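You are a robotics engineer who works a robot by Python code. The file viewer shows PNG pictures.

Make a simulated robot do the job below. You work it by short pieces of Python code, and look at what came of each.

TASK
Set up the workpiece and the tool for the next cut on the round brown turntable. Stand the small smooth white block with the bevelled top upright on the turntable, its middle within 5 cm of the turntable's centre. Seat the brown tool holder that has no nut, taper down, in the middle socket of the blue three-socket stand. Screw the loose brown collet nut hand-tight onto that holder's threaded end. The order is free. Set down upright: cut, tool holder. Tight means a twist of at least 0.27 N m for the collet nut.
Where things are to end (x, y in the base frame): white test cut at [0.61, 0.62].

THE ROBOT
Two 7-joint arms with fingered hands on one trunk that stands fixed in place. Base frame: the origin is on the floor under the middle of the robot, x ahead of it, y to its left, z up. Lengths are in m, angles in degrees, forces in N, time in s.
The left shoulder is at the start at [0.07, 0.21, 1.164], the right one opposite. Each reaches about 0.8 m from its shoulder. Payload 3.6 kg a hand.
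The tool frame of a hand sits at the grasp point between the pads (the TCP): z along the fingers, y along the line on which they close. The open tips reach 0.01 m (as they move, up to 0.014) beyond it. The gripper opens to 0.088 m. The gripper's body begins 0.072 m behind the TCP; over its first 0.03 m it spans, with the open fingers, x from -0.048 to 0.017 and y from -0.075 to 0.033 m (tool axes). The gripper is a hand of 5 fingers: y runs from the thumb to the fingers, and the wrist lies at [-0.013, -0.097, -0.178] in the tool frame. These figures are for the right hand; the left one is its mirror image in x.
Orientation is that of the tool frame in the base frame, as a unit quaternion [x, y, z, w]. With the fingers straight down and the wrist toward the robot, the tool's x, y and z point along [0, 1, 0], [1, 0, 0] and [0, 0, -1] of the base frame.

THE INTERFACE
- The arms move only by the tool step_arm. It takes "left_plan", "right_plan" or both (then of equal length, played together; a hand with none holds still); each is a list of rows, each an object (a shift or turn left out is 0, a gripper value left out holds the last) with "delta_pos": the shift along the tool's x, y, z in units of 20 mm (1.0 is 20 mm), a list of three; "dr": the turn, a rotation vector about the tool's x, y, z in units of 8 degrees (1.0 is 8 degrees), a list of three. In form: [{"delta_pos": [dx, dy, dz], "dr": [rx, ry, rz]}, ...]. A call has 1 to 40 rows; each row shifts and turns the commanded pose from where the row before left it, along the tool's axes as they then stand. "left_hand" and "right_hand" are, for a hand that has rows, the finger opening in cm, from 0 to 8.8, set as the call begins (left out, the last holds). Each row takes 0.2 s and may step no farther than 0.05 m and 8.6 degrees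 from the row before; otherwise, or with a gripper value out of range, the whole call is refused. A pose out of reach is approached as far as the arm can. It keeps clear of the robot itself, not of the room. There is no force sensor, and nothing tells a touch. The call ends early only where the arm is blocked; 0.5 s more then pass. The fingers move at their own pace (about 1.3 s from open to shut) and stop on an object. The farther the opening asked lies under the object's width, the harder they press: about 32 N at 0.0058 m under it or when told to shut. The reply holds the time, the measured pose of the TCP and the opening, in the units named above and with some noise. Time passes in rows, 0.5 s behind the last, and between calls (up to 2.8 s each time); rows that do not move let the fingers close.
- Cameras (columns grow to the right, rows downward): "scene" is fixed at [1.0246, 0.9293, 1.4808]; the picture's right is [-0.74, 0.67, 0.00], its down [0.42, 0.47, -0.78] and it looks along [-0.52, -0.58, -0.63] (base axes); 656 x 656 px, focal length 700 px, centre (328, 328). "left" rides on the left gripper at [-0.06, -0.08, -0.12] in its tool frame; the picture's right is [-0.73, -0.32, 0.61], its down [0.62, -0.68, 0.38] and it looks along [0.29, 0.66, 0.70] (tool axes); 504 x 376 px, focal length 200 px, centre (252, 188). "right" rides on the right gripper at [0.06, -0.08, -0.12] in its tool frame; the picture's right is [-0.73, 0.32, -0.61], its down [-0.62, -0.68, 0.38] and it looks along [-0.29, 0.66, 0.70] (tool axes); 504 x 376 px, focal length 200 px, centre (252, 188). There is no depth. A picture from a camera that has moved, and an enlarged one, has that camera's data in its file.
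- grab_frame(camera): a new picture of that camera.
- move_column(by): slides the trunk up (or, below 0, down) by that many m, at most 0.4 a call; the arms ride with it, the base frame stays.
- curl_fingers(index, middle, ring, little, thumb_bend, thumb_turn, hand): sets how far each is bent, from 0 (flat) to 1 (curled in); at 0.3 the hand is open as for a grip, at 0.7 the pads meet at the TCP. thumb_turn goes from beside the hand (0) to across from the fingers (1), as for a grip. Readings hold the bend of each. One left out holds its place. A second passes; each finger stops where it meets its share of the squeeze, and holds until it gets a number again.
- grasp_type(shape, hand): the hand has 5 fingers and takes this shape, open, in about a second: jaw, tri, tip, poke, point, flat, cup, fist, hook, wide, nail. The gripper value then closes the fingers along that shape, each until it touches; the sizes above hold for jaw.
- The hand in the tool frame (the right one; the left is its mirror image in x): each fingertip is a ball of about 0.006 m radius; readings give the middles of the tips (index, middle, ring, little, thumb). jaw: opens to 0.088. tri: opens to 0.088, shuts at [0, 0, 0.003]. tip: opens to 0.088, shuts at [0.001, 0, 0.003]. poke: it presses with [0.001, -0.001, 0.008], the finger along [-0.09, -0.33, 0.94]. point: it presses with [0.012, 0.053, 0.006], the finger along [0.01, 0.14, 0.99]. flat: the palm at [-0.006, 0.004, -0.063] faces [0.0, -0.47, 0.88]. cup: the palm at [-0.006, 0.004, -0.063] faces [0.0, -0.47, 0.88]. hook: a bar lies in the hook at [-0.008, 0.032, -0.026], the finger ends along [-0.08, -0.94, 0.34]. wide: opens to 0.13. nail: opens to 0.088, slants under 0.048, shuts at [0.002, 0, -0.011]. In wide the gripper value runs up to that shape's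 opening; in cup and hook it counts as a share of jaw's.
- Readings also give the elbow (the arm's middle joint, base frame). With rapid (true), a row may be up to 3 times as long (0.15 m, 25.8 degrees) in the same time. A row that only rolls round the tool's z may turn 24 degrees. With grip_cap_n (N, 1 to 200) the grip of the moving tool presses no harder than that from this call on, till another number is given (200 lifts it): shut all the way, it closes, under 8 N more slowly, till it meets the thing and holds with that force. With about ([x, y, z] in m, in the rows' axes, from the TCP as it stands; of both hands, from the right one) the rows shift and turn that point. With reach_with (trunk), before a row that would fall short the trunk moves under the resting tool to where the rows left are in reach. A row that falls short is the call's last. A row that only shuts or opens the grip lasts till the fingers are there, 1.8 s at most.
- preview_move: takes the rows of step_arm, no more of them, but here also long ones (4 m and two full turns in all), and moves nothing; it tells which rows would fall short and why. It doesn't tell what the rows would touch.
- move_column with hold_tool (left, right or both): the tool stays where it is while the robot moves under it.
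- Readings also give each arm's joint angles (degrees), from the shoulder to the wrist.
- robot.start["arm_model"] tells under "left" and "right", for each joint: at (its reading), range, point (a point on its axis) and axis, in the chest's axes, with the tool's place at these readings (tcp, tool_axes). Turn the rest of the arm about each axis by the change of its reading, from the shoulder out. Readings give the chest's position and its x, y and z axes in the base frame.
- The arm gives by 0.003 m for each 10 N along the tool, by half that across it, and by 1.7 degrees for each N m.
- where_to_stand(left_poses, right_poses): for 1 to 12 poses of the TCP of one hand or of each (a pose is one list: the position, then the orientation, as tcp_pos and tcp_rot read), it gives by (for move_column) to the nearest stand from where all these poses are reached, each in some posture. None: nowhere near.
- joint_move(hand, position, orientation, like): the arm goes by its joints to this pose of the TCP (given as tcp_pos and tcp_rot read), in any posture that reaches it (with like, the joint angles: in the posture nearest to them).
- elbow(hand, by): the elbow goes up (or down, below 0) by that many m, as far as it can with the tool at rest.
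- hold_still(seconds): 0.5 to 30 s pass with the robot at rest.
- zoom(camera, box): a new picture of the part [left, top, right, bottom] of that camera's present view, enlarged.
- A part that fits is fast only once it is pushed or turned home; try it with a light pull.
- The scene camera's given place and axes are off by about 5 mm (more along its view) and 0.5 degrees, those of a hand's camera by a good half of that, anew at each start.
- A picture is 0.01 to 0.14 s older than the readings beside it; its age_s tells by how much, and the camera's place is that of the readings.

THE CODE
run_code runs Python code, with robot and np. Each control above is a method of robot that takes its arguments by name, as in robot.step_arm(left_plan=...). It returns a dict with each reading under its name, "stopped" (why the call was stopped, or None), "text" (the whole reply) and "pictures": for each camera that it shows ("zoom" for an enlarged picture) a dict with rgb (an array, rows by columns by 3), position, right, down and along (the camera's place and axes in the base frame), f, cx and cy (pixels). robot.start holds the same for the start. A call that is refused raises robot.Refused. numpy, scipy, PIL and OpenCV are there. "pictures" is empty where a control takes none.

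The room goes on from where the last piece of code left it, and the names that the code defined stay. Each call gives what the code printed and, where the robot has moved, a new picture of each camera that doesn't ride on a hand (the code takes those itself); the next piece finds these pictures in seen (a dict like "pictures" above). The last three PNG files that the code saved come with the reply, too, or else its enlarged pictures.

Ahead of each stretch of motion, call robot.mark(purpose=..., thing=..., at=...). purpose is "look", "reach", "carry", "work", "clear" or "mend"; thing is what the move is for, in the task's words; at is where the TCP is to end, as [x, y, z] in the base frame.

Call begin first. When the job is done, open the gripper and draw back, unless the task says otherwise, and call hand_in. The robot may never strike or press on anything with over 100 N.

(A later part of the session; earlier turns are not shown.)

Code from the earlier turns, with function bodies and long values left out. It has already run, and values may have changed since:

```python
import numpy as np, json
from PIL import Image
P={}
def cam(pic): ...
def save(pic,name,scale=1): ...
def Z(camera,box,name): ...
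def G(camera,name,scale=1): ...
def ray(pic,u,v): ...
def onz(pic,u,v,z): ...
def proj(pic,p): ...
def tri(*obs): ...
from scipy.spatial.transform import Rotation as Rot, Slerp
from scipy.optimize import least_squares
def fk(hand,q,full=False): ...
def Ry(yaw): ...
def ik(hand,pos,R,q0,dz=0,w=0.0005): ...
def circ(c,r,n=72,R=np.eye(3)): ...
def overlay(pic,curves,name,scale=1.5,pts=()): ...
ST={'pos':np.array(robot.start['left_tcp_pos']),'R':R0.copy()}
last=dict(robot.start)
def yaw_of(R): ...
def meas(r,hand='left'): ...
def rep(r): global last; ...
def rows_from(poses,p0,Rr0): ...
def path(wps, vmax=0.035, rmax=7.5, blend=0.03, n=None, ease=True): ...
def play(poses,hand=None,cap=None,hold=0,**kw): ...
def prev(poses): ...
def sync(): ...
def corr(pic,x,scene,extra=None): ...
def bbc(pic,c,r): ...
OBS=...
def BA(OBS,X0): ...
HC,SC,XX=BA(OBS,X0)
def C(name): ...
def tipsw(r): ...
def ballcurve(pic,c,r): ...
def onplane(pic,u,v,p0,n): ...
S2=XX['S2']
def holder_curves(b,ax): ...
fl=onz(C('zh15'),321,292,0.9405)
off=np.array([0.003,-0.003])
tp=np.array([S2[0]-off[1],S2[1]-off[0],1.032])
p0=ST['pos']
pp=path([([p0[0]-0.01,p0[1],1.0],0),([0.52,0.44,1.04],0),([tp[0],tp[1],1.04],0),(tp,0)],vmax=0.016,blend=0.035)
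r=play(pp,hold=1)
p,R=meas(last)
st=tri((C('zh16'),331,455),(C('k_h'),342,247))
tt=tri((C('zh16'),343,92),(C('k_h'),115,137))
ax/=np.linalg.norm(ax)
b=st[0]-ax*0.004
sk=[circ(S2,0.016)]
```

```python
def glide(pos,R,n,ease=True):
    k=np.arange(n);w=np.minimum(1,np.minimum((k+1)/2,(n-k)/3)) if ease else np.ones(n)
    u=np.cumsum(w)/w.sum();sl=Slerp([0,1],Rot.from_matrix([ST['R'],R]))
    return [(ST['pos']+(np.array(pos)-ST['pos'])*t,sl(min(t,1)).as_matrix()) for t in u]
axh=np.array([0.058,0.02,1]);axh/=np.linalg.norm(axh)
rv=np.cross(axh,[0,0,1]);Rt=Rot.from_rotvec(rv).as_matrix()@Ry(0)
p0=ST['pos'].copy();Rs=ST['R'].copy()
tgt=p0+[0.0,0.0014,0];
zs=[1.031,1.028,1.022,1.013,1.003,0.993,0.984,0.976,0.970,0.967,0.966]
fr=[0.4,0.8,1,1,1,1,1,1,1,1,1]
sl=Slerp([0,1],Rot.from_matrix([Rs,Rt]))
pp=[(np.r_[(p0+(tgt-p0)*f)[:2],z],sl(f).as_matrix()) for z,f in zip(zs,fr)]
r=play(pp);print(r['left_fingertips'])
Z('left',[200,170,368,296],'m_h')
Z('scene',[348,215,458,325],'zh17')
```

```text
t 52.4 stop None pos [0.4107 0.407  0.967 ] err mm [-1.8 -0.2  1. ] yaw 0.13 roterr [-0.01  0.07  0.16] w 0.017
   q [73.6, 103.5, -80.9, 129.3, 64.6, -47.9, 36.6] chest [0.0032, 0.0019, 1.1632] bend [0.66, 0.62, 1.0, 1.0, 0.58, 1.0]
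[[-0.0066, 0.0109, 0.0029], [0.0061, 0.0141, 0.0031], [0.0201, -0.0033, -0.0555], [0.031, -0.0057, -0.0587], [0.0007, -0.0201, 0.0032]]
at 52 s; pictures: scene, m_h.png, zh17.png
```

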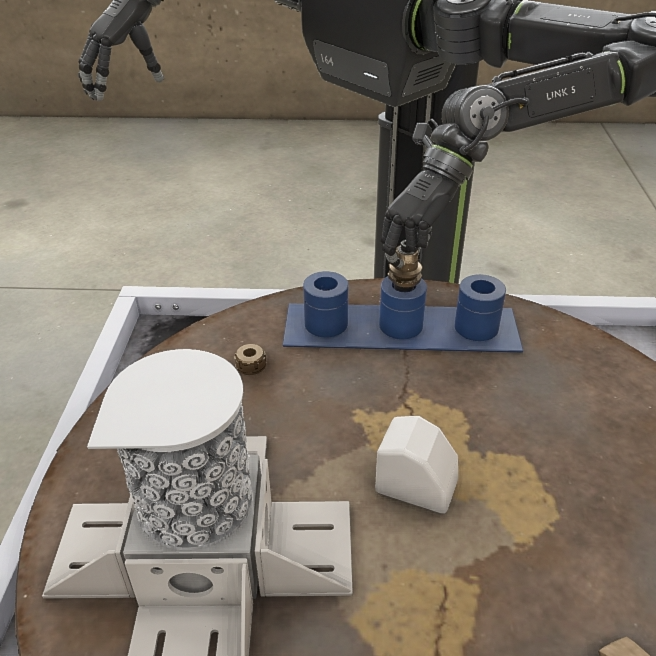

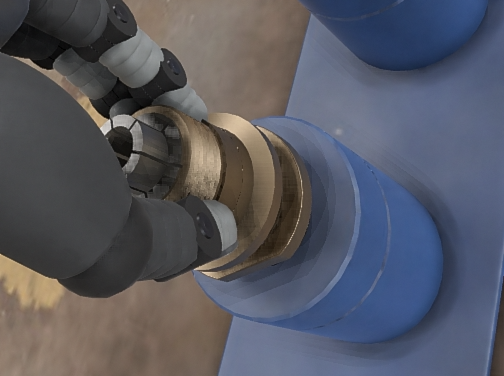

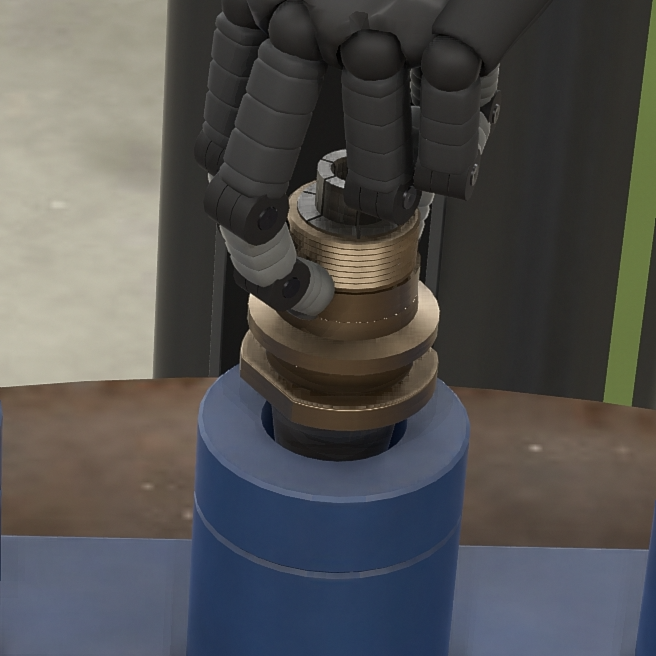

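```python
robot.mark(purpose='work',thing='tool holder',at=[0.4107,0.407,0.950])
p0=ST['pos'].copy()
pp=[(np.r_[p0[:2],z],ST['R'].copy()) for z in (0.963,0.959,0.956,0.953,0.951,0.9495,0.9485)]
r=play(pp,hold=1);print(r['left_fingertips'])
Z('left',[200,170,368,296],'n_h')
Z('scene',[348,215,458,325],'zh18')
```

```text
t 54.3 stop None pos [0.4113 0.4069 0.9529] err mm [-1.2 -0.3  4.4] yaw -0.12 roterr [ 0.07 -0.01 -0.08] w 0.0175
   q [72.3, 103.0, -82.6, 128.9, 61.7, -45.7, 38.3] chest [0.0026, 0.0019, 1.1616] bend [0.65, 0.62, 1.0, 1.0, 0.58, 1.0]
[[-0.0077, 0.0102, 0.0027], [0.0086, 0.0151, 0.0028], [0.0201, -0.0033, -0.0555], [0.031, -0.0057, -0.0587], [-0.0006, -0.0189, 0.0015]]
at 54 s; pictures: scene, n_h.png, zh18.png
```

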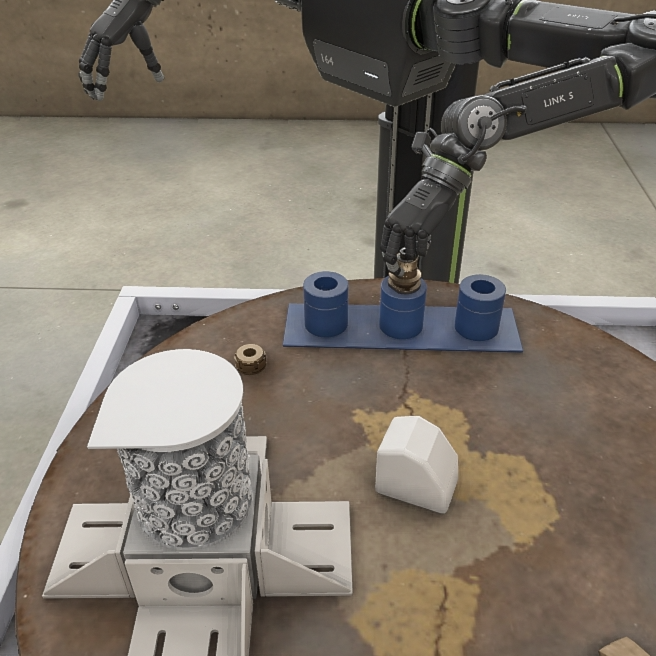

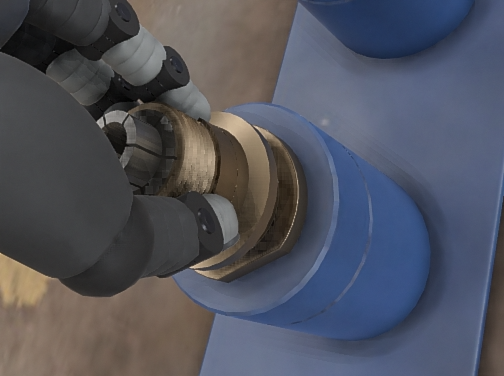

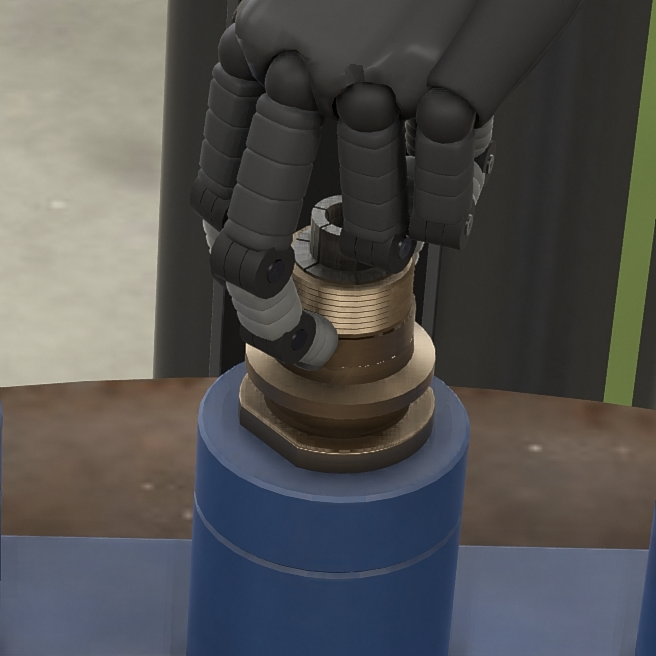

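```python
p0=ST['pos'].copy()
r=play([(np.r_[p0[:2],z],ST['R'].copy()) for z in (0.947,0.946)],hold=1);print(r['left_fingertips'])
Z('scene',[348,215,458,325],'zh19')
r=play([(np.r_[p0[:2],z],ST['R'].copy()) for z in (0.950,0.954,0.957,0.959,0.960)]);print(r['left_fingertips'])
Z('scene',[348,215,458,325],'zh20')
Image.fromarray(np.hstack([P[n]['rgb'][150:520,190:480] for n in('zh18','zh19','zh20')])).resize((1305,555),Image.LANCZOS).save('o1.png')
```

```text
t 55.1 stop None pos [0.4099 0.4066 0.9527] err mm [-2.6 -0.6  6.7] yaw -0.12 roterr [ 0.07 -0.01 -0.08] w 0.0182
   q [72.1, 103.0, -82.7, 128.9, 61.3, -45.4, 38.5] chest [0.0022, 0.0014, 1.1617] bend [0.65, 0.62, 1.0, 1.0, 0.58, 1.0]
[[-0.0077, 0.0102, 0.0027], [0.0087, 0.0153, 0.0014], [0.0201, -0.0033, -0.0555], [0.031, -0.0057, -0.0587], [-0.0006, -0.0189, 0.0015]]
t 56.3 stop None pos [0.4119 0.4072 0.9589] err mm [-0.6 -0.  -1.1] yaw 0.05 roterr [-0.09  0.15  0.08] w 0.0184
   q [72.5, 103.4, -81.4, 129.2, 63.2, -46.8, 37.5] chest [0.0016, 0.0014, 1.1636] bend [0.65, 0.62, 1.0, 1.0, 0.57, 1.0]
[[-0.0077, 0.0102, 0.0027], [0.0071, 0.0159, 0.0031], [0.0201, -0.0033, -0.0555], [0.031, -0.0057, -0.0587], [-0.0009, -0.0198, 0.0021]]
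at 56 s; pictures: scene, zh19.png, zh20.png, o1.png
```

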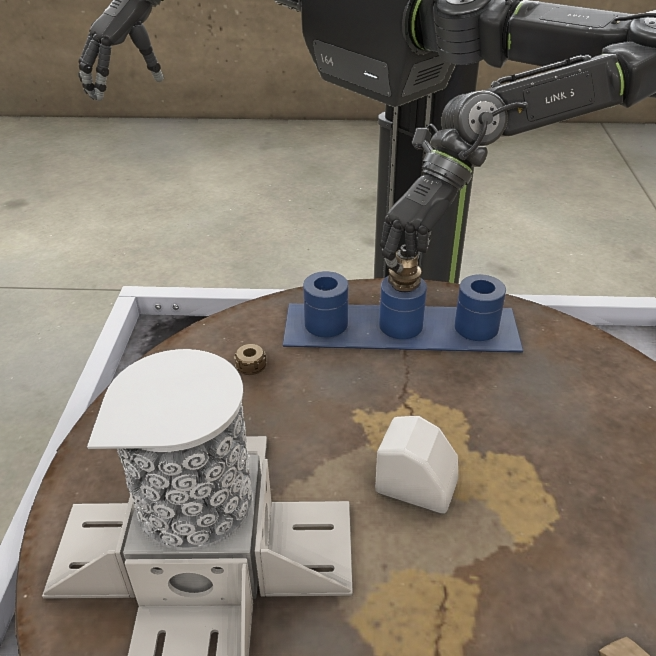

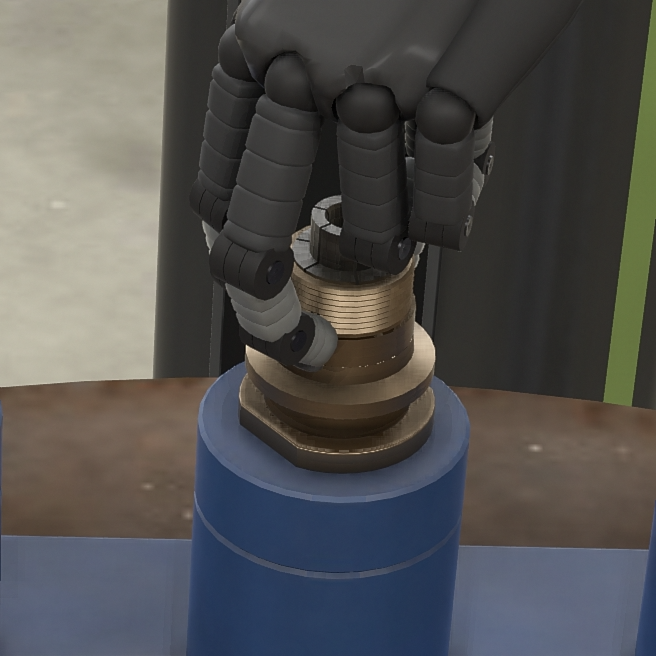

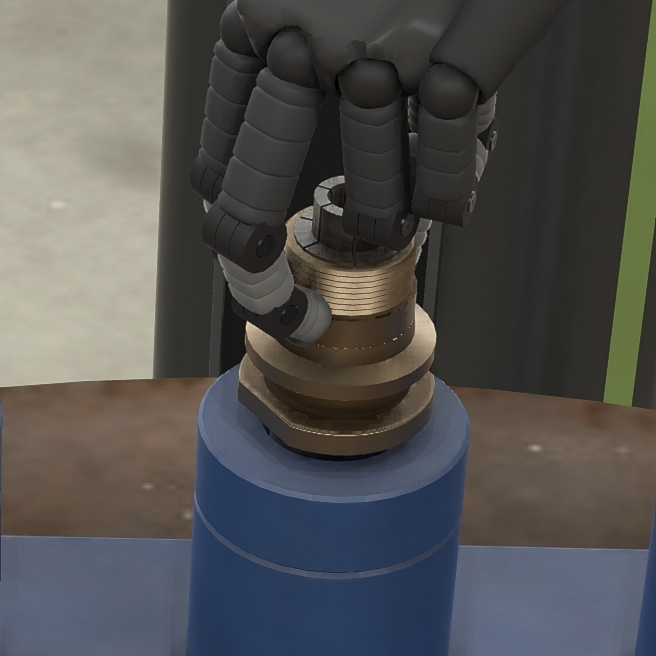

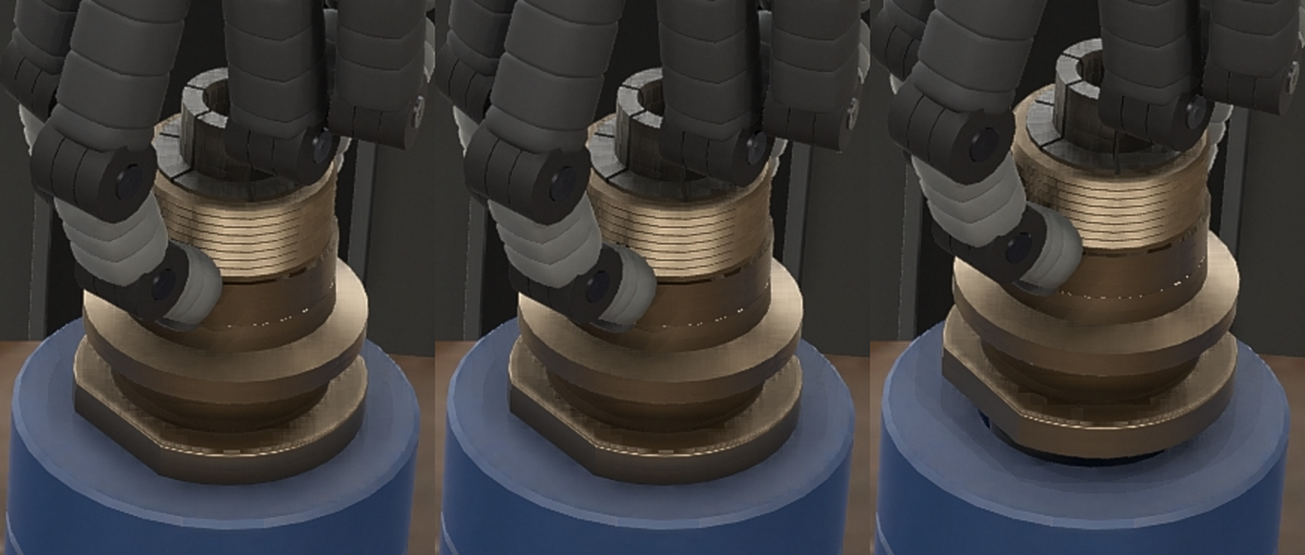

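```python
Z('left',[215,185,341,280],'o_h')
pic=C('zh19')
overlay(pic,[circ(S2,0.0228),circ(S2,0.0295),circ(S2+[0,0,0.0074],0.0228),circ(S2+[0,0,0.0215],0.0217),circ(S2+[0,0,0.058],0.0086)],'o1',1.6)
pic=C('n_h')
overlay(pic,[circ(S2,0.0228),circ(S2,0.0295),circ(S2+[0,0,0.0074],0.0228),circ(S2+[0,0,0.0215],0.0217),circ(S2+[0,0,0.058],0.0086)],'o2',2)
H=XX['HT']
overlay(C('zh'),[circ(H-[0,0,0.058],0.0228),circ(H-[0,0,0.056],0.0228),circ(H-[0,0,0.0506],0.0228),circ(H-[0,0,0.0365],0.0217),circ(H,0.0086)],'o3',1.6)
```

```text
at 56 s; pictures: o1.png, o2.png, o3.png
```

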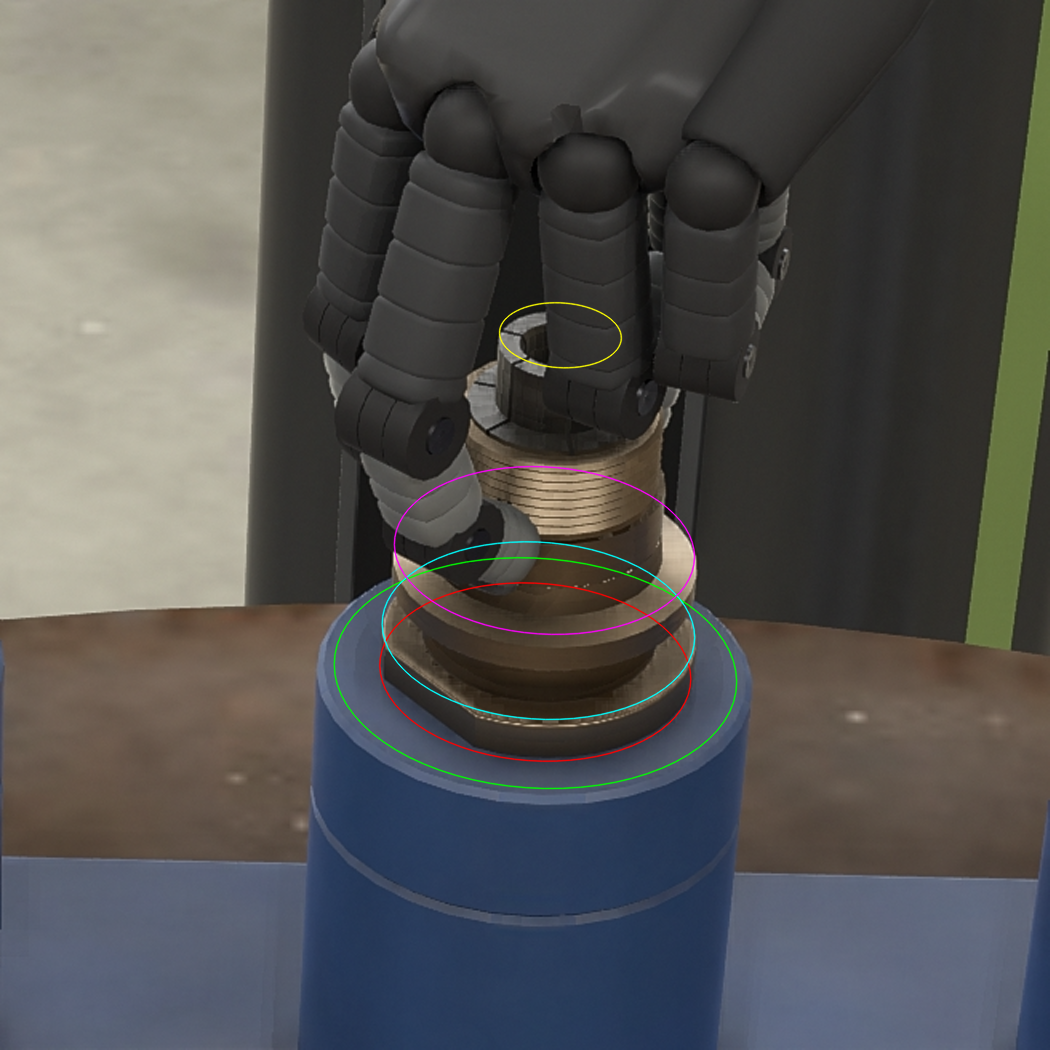

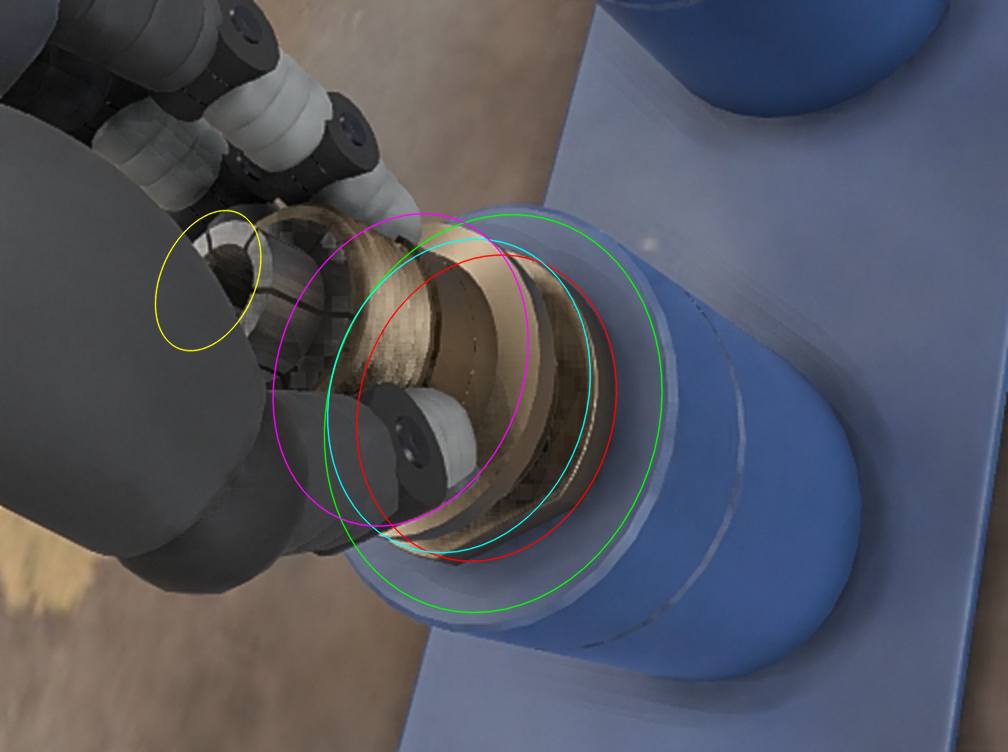

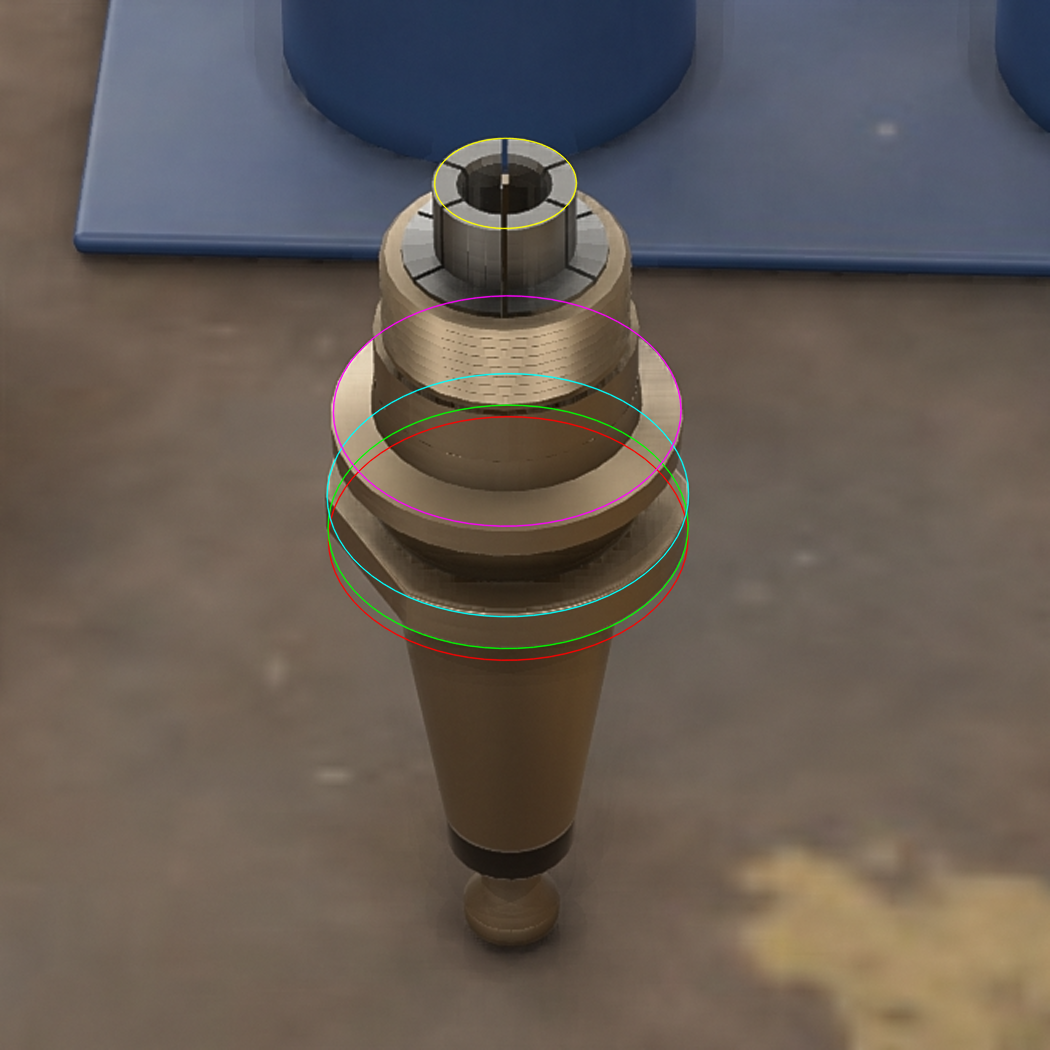

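```python
p0=ST['pos'].copy()
def zrows(zs,xy=None): 
    xy=ST['pos'][:2].copy() if xy is None else xy
    return [(np.r_[xy,z],ST['R'].copy()) for z in zs]
r=play(zrows([0.965,0.975,0.989,1.003,1.015,1.023,1.027,1.027,1.023,1.014,1.002,0.990,0.978,0.969,0.962,0.957,0.953,0.949,0.946,0.943,0.941],p0[:2]-[0.0005,0]),hold=2);print(r['left_fingertips'])
Z('scene',[348,215,458,325],'zh21')
r=play(zrows([0.945,0.949,0.952,0.954,0.9555]));print(r['left_fingertips'])
Z('scene',[348,215,458,325],'zh22')
Image.fromarray(np.hstack([P[n]['rgb'][150:520,190:480] for n in('zh19','zh21','zh22')])).resize((1305,555),Image.LANCZOS).save('o1.png')
```

```text
t 61.0 stop None pos [0.4106 0.4046 0.9527] err mm [-1.4 -2.6 11.7] yaw 0.04 roterr [ 0.15 -0.57  0.08] w 0.0181
   q [71.6, 103.0, -82.7, 128.8, 60.6, -44.8, 38.9] chest [0.0006, 0.0004, 1.1629] bend [0.65, 0.62, 1.0, 1.0, 0.58, 1.0]
[[-0.0077, 0.0102, 0.0027], [0.0075, 0.0162, 0.0021], [0.0201, -0.0033, -0.0555], [0.031, -0.0057, -0.0587], [-0.0009, -0.0198, 0.0021]]
t 62.3 stop None pos [0.4101 0.4072 0.9564] err mm [-1.9 -0.   0.9] yaw -0.11 roterr [-0.09 -0.01 -0.08] w 0.0167
   q [71.8, 103.5, -81.5, 129.4, 62.4, -46.0, 38.0] chest [0.0028, 0.003, 1.162] bend [0.65, 0.61, 1.0, 1.0, 0.58, 1.0]
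[[-0.0077, 0.0102, 0.0027], [0.0076, 0.0162, 0.0044], [0.0201, -0.0033, -0.0555], [0.031, -0.0057, -0.0587], [-0.0013, -0.0189, 0.0016]]
at 62 s; pictures: scene, zh21.png, zh22.png, o1.png
```

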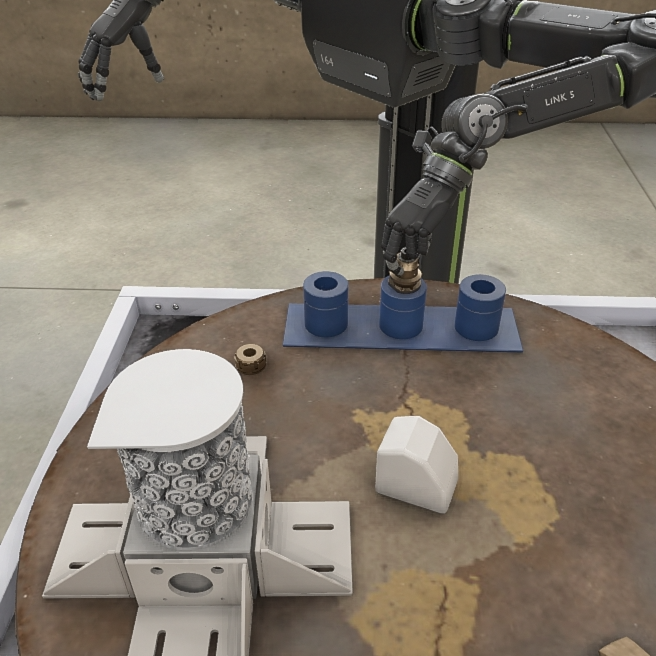

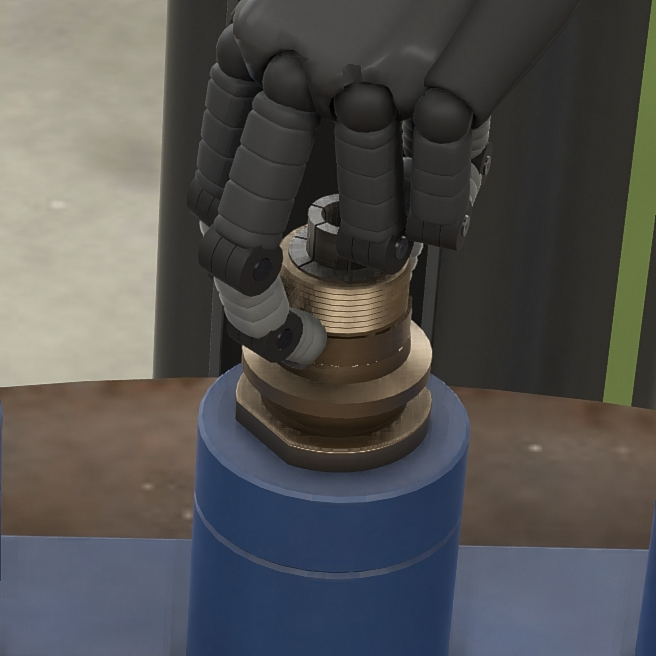

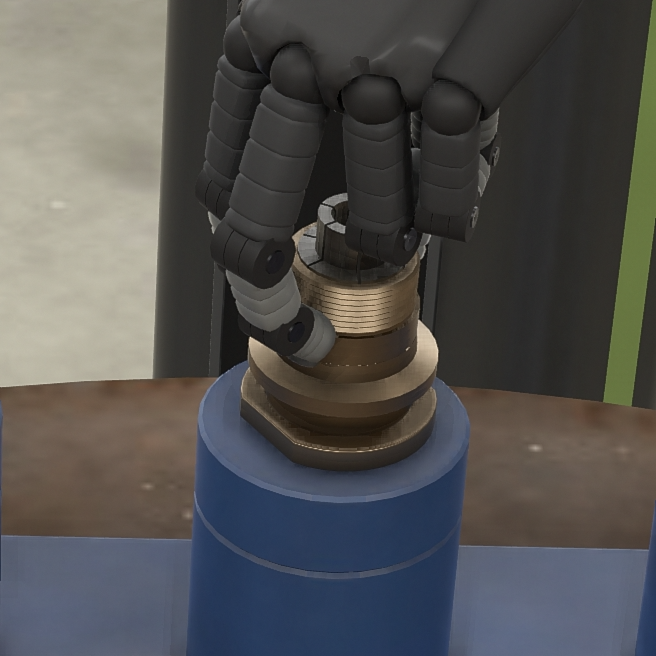

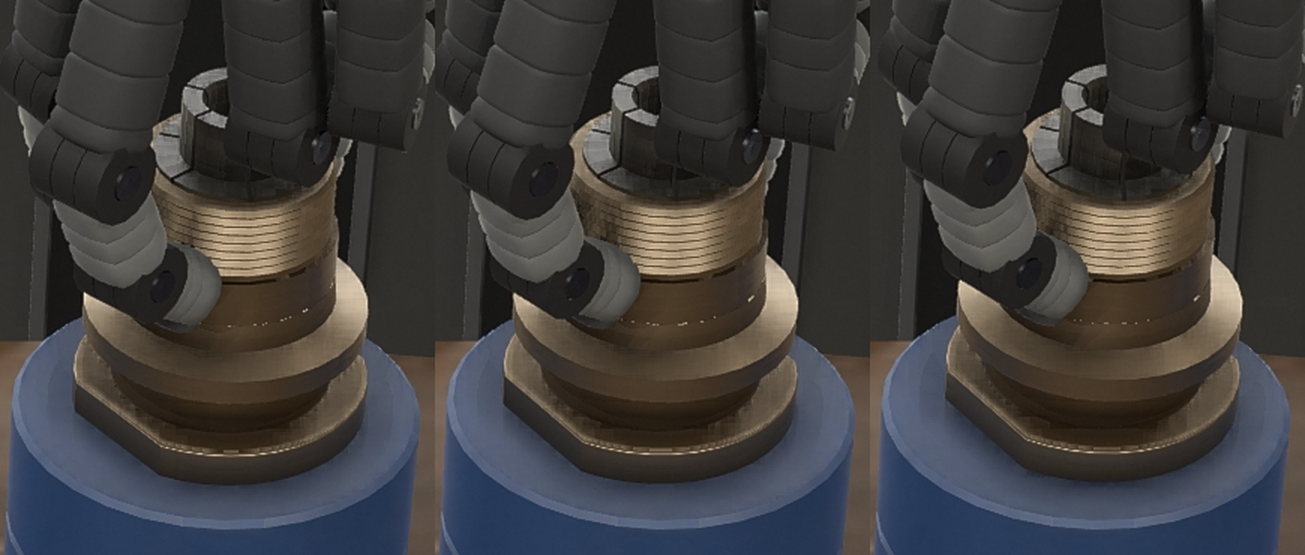

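```python
robot.mark(purpose='clear',thing='tool holder',at=[0.411,0.407,1.0])
r=play(zrows([0.9535]),hand=6.2,hold=1);print(r['left_fingertips'])
Z('scene',[348,215,458,325],'zh23')
q00=last['left_joint angles']
for dz in (0,0.04,0.08,0.12,0.16,0.2):
  out=[]
  for sgn in (1,-1):
    q=q00;ok=0;qq=q;jump=0
    for yaw in range(0,sgn*181,sgn*10):
        qn,e,er=ik('left',np.array([0.41,0.4088,0.968]),Ry(yaw),q,dz)
        if e>0.001 or (yaw!=0 and np.abs(qn-q).max()>28): break
        q=qn;ok=yaw
    out.append((ok,np.round(q)))
  print(dz,out)
```

```text
t 63.3 stop None pos [0.4086 0.4065 0.9557] err mm [-3.4 -0.7  2.2] yaw -0.11 roterr [-0.09  0.16 -0.08] w 0.0297
   q [71.7, 103.4, -81.6, 129.3, 62.3, -45.9, 38.1] chest [0.0037, 0.0024, 1.1624] bend [0.57, 0.54, 1.0, 1.0, 0.55, 1.0]
[[-0.0081, 0.0199, 0.0035], [0.0078, 0.0235, 0.004], [0.0207, -0.0052, -0.0548], [0.0316, -0.0054, -0.0582], [-0.0006, -0.025, 0.0028]]
0 [(30, array([ 74.,  96., -79., 132.,  53., -72.,  73.])), (-70, array([ 78.,  90., -81.,  98., 124., -71., -69.]))]
0.04 [(40, array([ 71.,  92., -84., 131.,  44., -76.,  88.])), (-90, array([ 76.,  83., -85.,  90., 126., -79., -90.]))]
0.08 [(50, array([  93.,   86., -114.,  128.,   39.,  -79.,  103.])), (-100, array([  83.,   78., -100.,   85.,  128.,  -79., -103.]))]
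0.12 [(50, array([ 65.,  84., -92., 124.,  33., -76., 106.])), (-130, array([ 106.,   60., -145.,   75.,  142.,  -79., -138.]))]
0.16 [(60, array([  70.,   77., -103.,  119.,   32.,  -79.,  119.])), (-10, array([ 59.,  91., -95., 112.,  51., -23.,  35.]))]
0.2 [(120, array([  95.,   50., -140.,   94.,   79.,  -79.,  168.])), (-10, array([ 54.,  87., -95., 107.,  39., -19.,  46.]))]
at 64 s; pictures: scene, zh23.png
```

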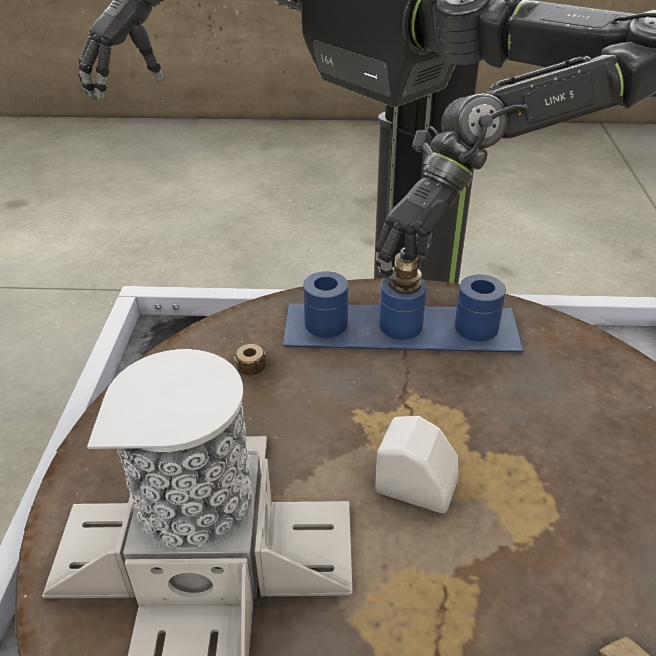

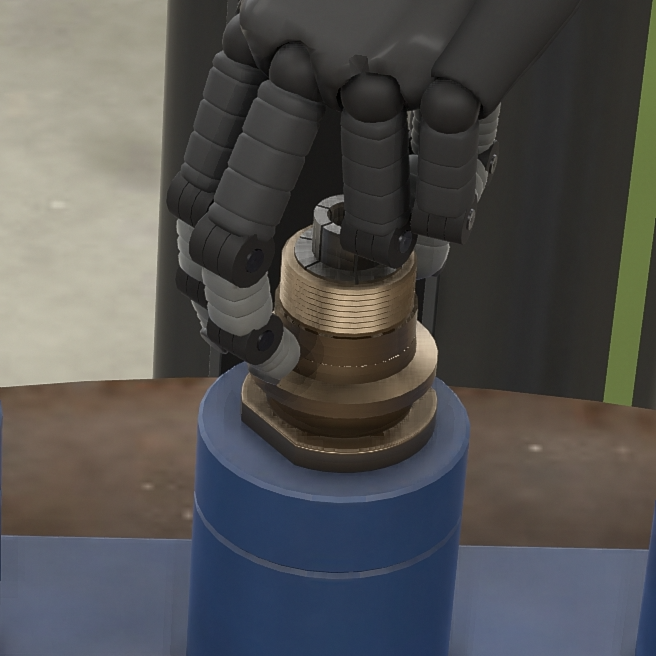

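```python
NT=XX['NT']
NG=np.array([NT[0],NT[1],0.8555])
robot.mark(purpose='reach',thing='collet nut',at=[float(x) for x in NG])
p0=ST['pos'].copy()
tilt=Rot.from_matrix(ST['R']@Ry(yaw_of(ST['R'])).T).as_rotvec()
pp=path([([p0[0],p0[1],1.015],0),([0.55,0.35,1.0],10),([NG[0],NG[1],0.95],15),([NG[0],NG[1],0.895],15)],vmax=0.028,blend=0.03)
pp=[(p,Rot.from_rotvec(tilt*max(0,1-max(0,i-1)/4)).as_matrix()@R) for i,(p,R) in enumerate(pp)]
pp=[(p0.copy(),ST['R'].copy())]+pp
prev(pp)
r=play(pp,hand=6.6,hold=1);print(r['left_fingertips'])
G('left','l7',2)
Z('scene',[348,215,458,325],'zh24')
```

```text
every row is in reach
left fingertips at the last pose, as now bent (base frame): [[0.656, 0.327, 0.891], [0.652, 0.341, 0.892], [0.609, 0.343, 0.944], [0.606, 0.353, 0.951], [0.584, 0.315, 0.892]]
t 67.5 stop None pos [0.621  0.3257 0.895 ] err mm [-1.1  1.   0. ] yaw 14.79 roterr [ 0.14  0.18 -0.21] w 0.0677
   q [72.6, 54.8, -80.5, 88.2, 49.6, -61.9, 56.9] chest [0.0041, 0.0007, 1.1615] bend [0.4, 0.4, 0.95, 0.96, 0.39, 0.99]
[[-0.0073, 0.0388, 0.0045], [0.0074, 0.0395, 0.0032], [0.0207, -0.0058, -0.0457], [0.0304, -0.0067, -0.0521], [0.0004, -0.0389, 0.0025]]
at 67 s; pictures: scene, l7.png, zh24.png
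```

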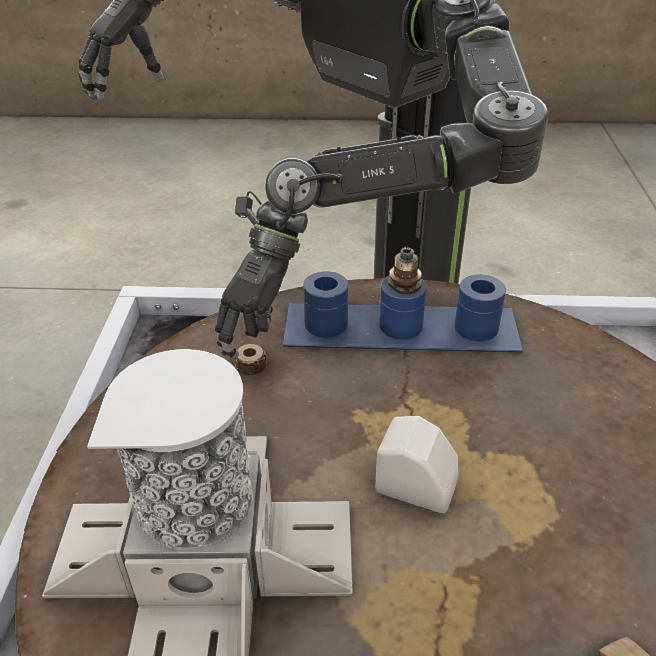

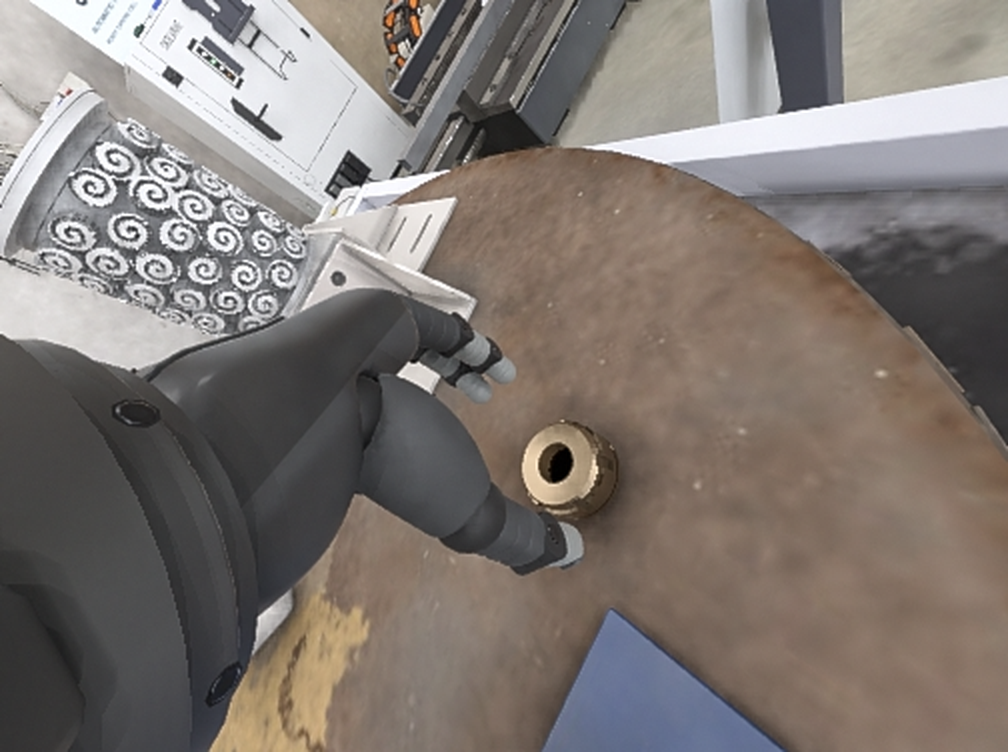

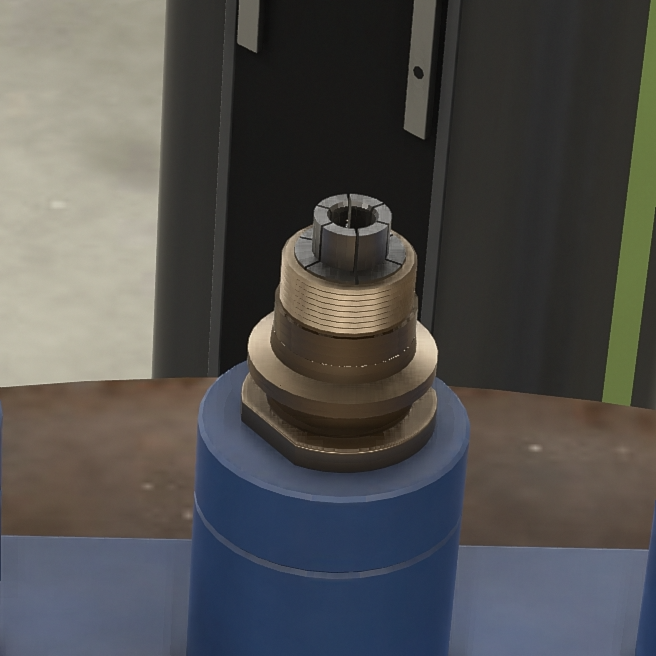

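```python
Z('left',[244,203,328,266],'p_n')
print(proj(C('p_n'),NT), bbc(C('p_n'),NT,0.009))
print(onz(C('zh24'),352.5,215,0.9726))
```

```text
[201.8927 167.7937] [203.3812 168.8913]
[0.4097 0.4099 0.9726]
at 67 s; pictures: p_n.png
```

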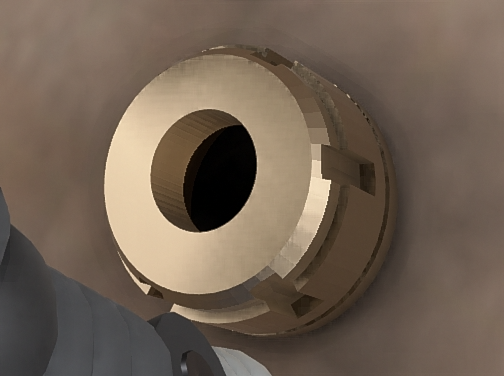

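```python
OBS+=[('p_n',7,'NT',204,170.5),('f_h',6,'S2',317.5,243.5)]
HC,SC,XX=BA(OBS,{k:list(v) for k,v in XX.items()})
NT=XX['NT'];S2=XX['S2']
NG=np.array([NT[0],NT[1],NT[2]-0.0062])
print(NG)
ST['pos']=ST['pos']+np.array([-0.0005,0.0005,0])
r=play(path([(NG,15)],vmax=0.012),hand=6.0,hold=1);print(r['left_fingertips'])
Z('left',[205,165,331,260],'q_n')
```

```text
zh HT [0.1 0.2]
lzh HT [ 0.5 -0.1]
a_h HT [-0.2 -0.2]
b_h HT [-0.1  0.1]
zn NT [-0.2 -0. ]
lzn NT [-0.5  0.1]
a_n NT [0.1 0.2]
b_n NT [ 0.2 -0. ]
l2 NT [-0.4  0.2]
zs2 S2 [ 0.3 -0.4]
lzs2 S2 [-0.1  0. ]
a_s2 S2 [-0.1  0.2]
z2 S3 [-0.2  0.4]
lzs3 S3 [0.1 0.2]
z1 S1 [0. 0.]
lzn S1 [-0.1 -0.2]
l1 S1 [0.6 0.2]
p_n NT [-0.  0.]
f_h S2 [ 0.3 -0.5]
hand [ 1.5     2.0561 -2.1022] [-0.2958  0.1207  0.0786] sd [1.3891 1.2398 1.5053] [0.1083 0.1161 0.1378]
scene [ 2.3317  3.6126 -6.3558] [0.2483 0.0149 0.416 ]
HT [0.6092 0.4706 0.9664] [0.9 0.9 1.9]
NT [0.6217 0.3246 0.8614] [1.  1.  2.1]
S2 [0.4092 0.4089 0.9157] [1.1 1.1 2. ]
S3 [0.331  0.4864 0.9158] [1.1 1.2 2. ]
S1 [0.4869 0.3312 0.9157] [1.1 1.  2. ]
[0.6217 0.3246 0.8552]
t 69.2 stop None pos [0.6195 0.3255 0.8563] err mm [-2.2  0.9  1.1] yaw 14.79 roterr [ 0.14  0.18 -0.21] w 0.0621
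   q [68.4, 53.5, -81.1, 85.9, 46.1, -57.8, 58.9] chest [0.004, 0.0007, 1.1614] bend [0.43, 0.43, 0.95, 0.96, 0.42, 0.99]
[[-0.0072, 0.0358, 0.0047], [0.0081, 0.0359, 0.0038], [0.0207, -0.0058, -0.0457], [0.0314, -0.0069, -0.053], [-0.0005, -0.0361, 0.0032]]
at 69 s; pictures: scene, q_n.png
```

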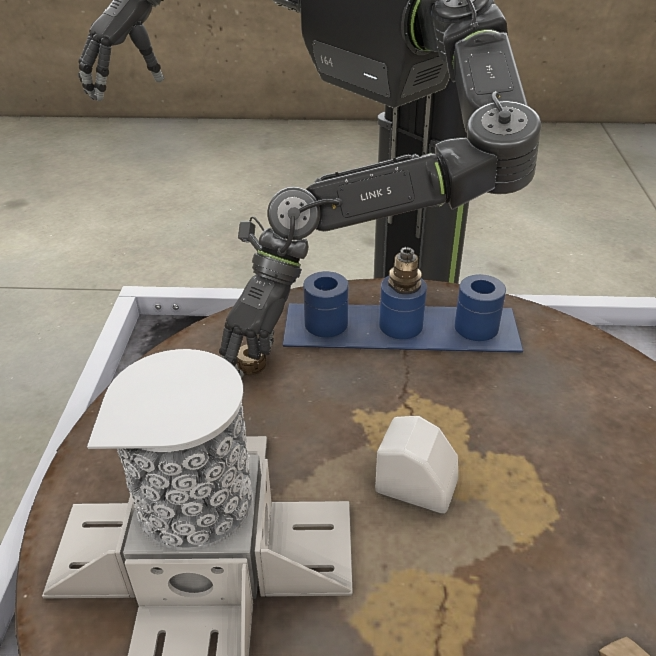

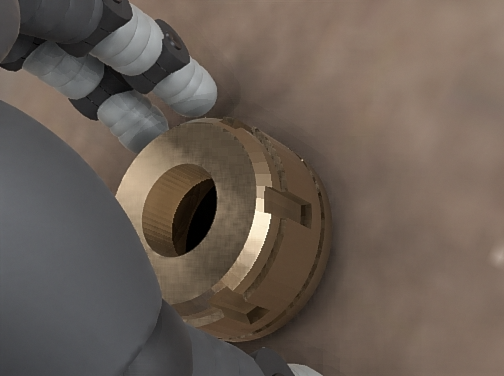

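```python
r=play([(ST['pos']+[0.001,-0.0003,-0.0006],ST['R'].copy())],hand=0,cap=15,hold=4);print(r['left_fingertips'])
Z('left',[205,165,331,260],'r_n0')
robot.mark(purpose='carry',thing='collet nut',at=[0.4097,0.4099,0.977])
r=play(path([(ST['pos']+[0,0,0.03],15)],vmax=0.01));print(r['left_fingertips'])
Z('left',[205,165,331,260],'r_n')
Z('scene',[195,285,305,395],'zn2')
```

```text
t 70.7 stop None pos [0.6194 0.3251 0.8549] err mm [-3.3  0.8  0.3] yaw 14.79 roterr [ 0.14  0.18 -0.21] w 0.0351
   q [68.3, 53.4, -81.1, 85.7, 46.0, -57.6, 58.9] chest [0.0041, 0.0006, 1.1614] bend [0.55, 0.56, 0.95, 0.96, 0.51, 1.0]
[[-0.0067, 0.0218, 0.0041], [0.0071, 0.0216, 0.0031], [0.0207, -0.0058, -0.0457], [0.0314, -0.0069, -0.053], [-0.0003, -0.0285, 0.0024]]
t 72.6 stop None pos [0.6213 0.3232 0.8848] err mm [-1.4 -1.1  0.2] yaw 14.79 roterr [ 0.14  0.18 -0.21] w 0.0327
   q [70.7, 54.2, -79.6, 87.6, 48.2, -61.2, 57.2] chest [0.0043, 0.0007, 1.1614] bend [0.56, 0.57, 1.0, 1.0, 0.55, 1.0]
[[-0.0073, 0.0211, 0.0031], [0.0084, 0.0204, 0.0034], [0.0207, -0.0055, -0.054], [0.0308, -0.0044, -0.0587], [-0.0006, -0.0259, 0.0025]]
at 73 s; pictures: scene, r_n0.png, r_n.png, zn2.png
```

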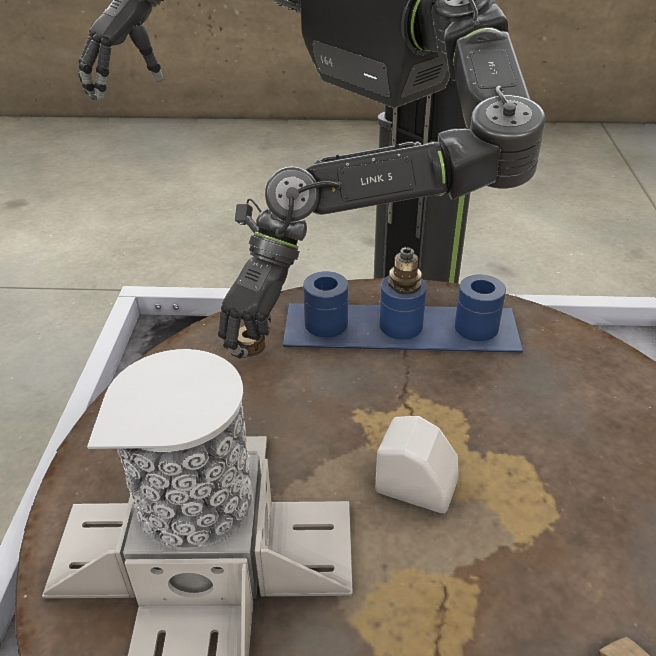

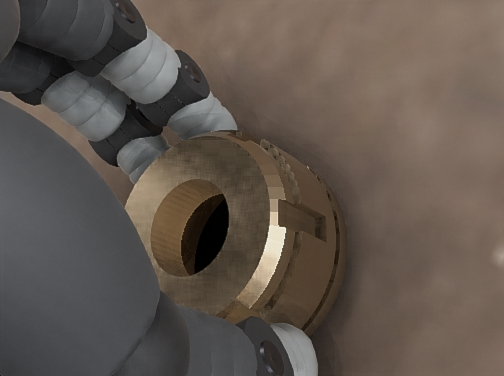

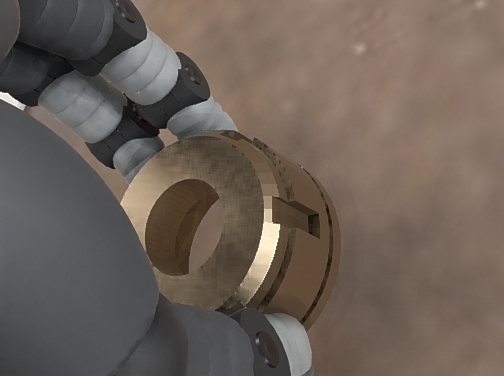

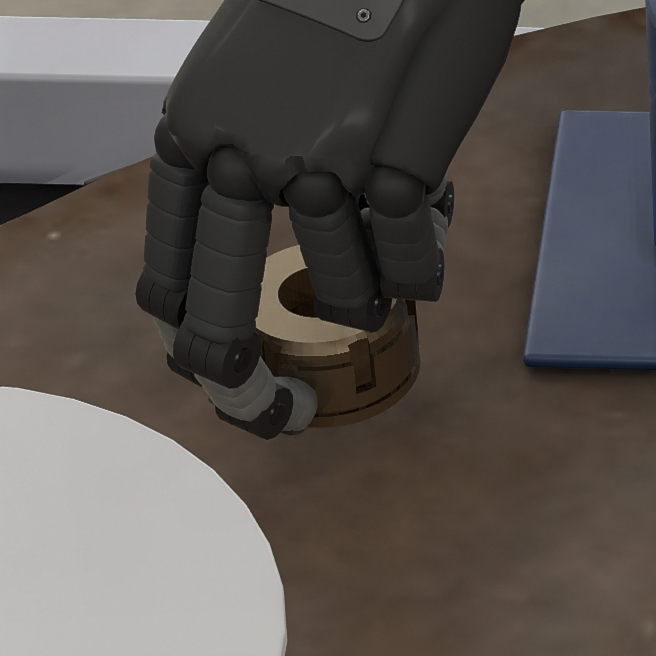

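```python
from scipy.ndimage import map_coordinates, gaussian_filter
def frame(ax):
    ax=np.array(ax,float);ax/=np.linalg.norm(ax)
    a=np.cross([0,1,0],ax);a/=np.linalg.norm(a);return np.array([a,np.cross(ax,a),ax]).T
def mcirc(x,h,r,n=73):
    R=frame([x[3],x[4],1]);return circ(x[:3]+R[:,2]*h,r,n,R)
def edges(pic,curve,srch=5,thr=4,mask=None):
    im=gaussian_filter(pic['rgb'].astype(float),(0.8,0.8,0))
    uv=proj(pic,curve)[:-1];t=np.roll(uv,-1,0)-np.roll(uv,1,0);t/=np.linalg.norm(t,axis=1)[:,None];n=np.c_[-t[:,1],t[:,0]]
    s=np.arange(-srch,srch+0.01,0.25);out=[]
    for i,(p,nn) in enumerate(zip(uv,n)):
        if not(3<p[0]<im.shape[1]-3 and 3<p[1]<im.shape[0]-3): continue
        if mask is not None and not mask(*p): continue
        q=p+s[:,None]*nn
        v=np.array([map_coordinates(im[...,c],[q[:,1]-0.5,q[:,0]-0.5],order=1) for c in range(3)])
        g=np.linalg.norm(np.gradient(v,0.25,axis=1),axis=0);k=g.argmax()
        if g[k]>thr and 0<k<len(s)-1: out.append((i,q[k],nn))
    return out
def fit(x0,items,iters=(8,5,3),free_r=False,prior=None):
    x=np.array(x0,float);rs=np.array([it[2] for it in items])
    for s in iters:
        E=[edges(it[0],mcirc(x,it[1],r),s,mask=it[3]) for it,r in zip(items,rs)]
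        def f(y):
            res=[];rr=y[5:] if free_r else rs
            for it,e,r in zip(items,E,rr):
                uv=proj(it[0],mcirc(y[:5],it[1],r));res+=[(uv[i]-q)@n for i,q,n in e]
            if prior is not None: res+=list((y[:5]-prior[0])/prior[1])
            return np.array(res)
        so=least_squares(f,np.r_[x,rs] if free_r else x,loss='cauchy',f_scale=1.0,x_scale=0.001)
        x=so.x[:5]
        if free_r: rs=so.x[5:]
    return x,rs,[len(e) for e in E],np.median(np.abs(so.fun))
x0=np.r_[NT,0,0]
for nm in('p_n','b_n','zn'):
    print(nm,fit(x0,[(C(nm),0,0.009,None),(C(nm),0,0.018,None)],free_r=True,prior=(x0,np.array([3e-4,3e-4,1e-5,1e-4,1e-4]))))
NPROF=[(0,0.009),(0,0.018),(-0.0022,0.0202),(-0.0185,0.0211),(-0.0215,0.0211),(-0.006,0.009)]
overlay(C('p_n'),[mcirc(x0,h,r) for h,r in NPROF],'o1',2)
p,R=meas(last)
xn=np.r_[p+R@[0.0,-0.002,-0.0065],0,0]
overlay(C('r_n'),[mcirc(xn,h,r) for h,r in NPROF],'o2',2)
overlay(C('zn2'),[mcirc(xn,h,r) for h,r in NPROF],'o3',1.5)
```

```text
p_n (array([0.6217, 0.3246, 0.8614, 0.    , 0.    ]), array([0.0092, 0.018 ]), [72, 72], np.float64(0.2420272803094179))
b_n (array([0.6222, 0.325 , 0.8614, 0.    , 0.    ]), array([0.0093, 0.018 ]), [72, 72], np.float64(0.2149722751133844))
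zn (array([0.6218, 0.3248, 0.8614, 0.    , 0.    ]), array([0.0093, 0.018 ]), [72, 71], np.float64(0.21938879219287813))
at 73 s; pictures: o1.png, o2.png, o3.png
```

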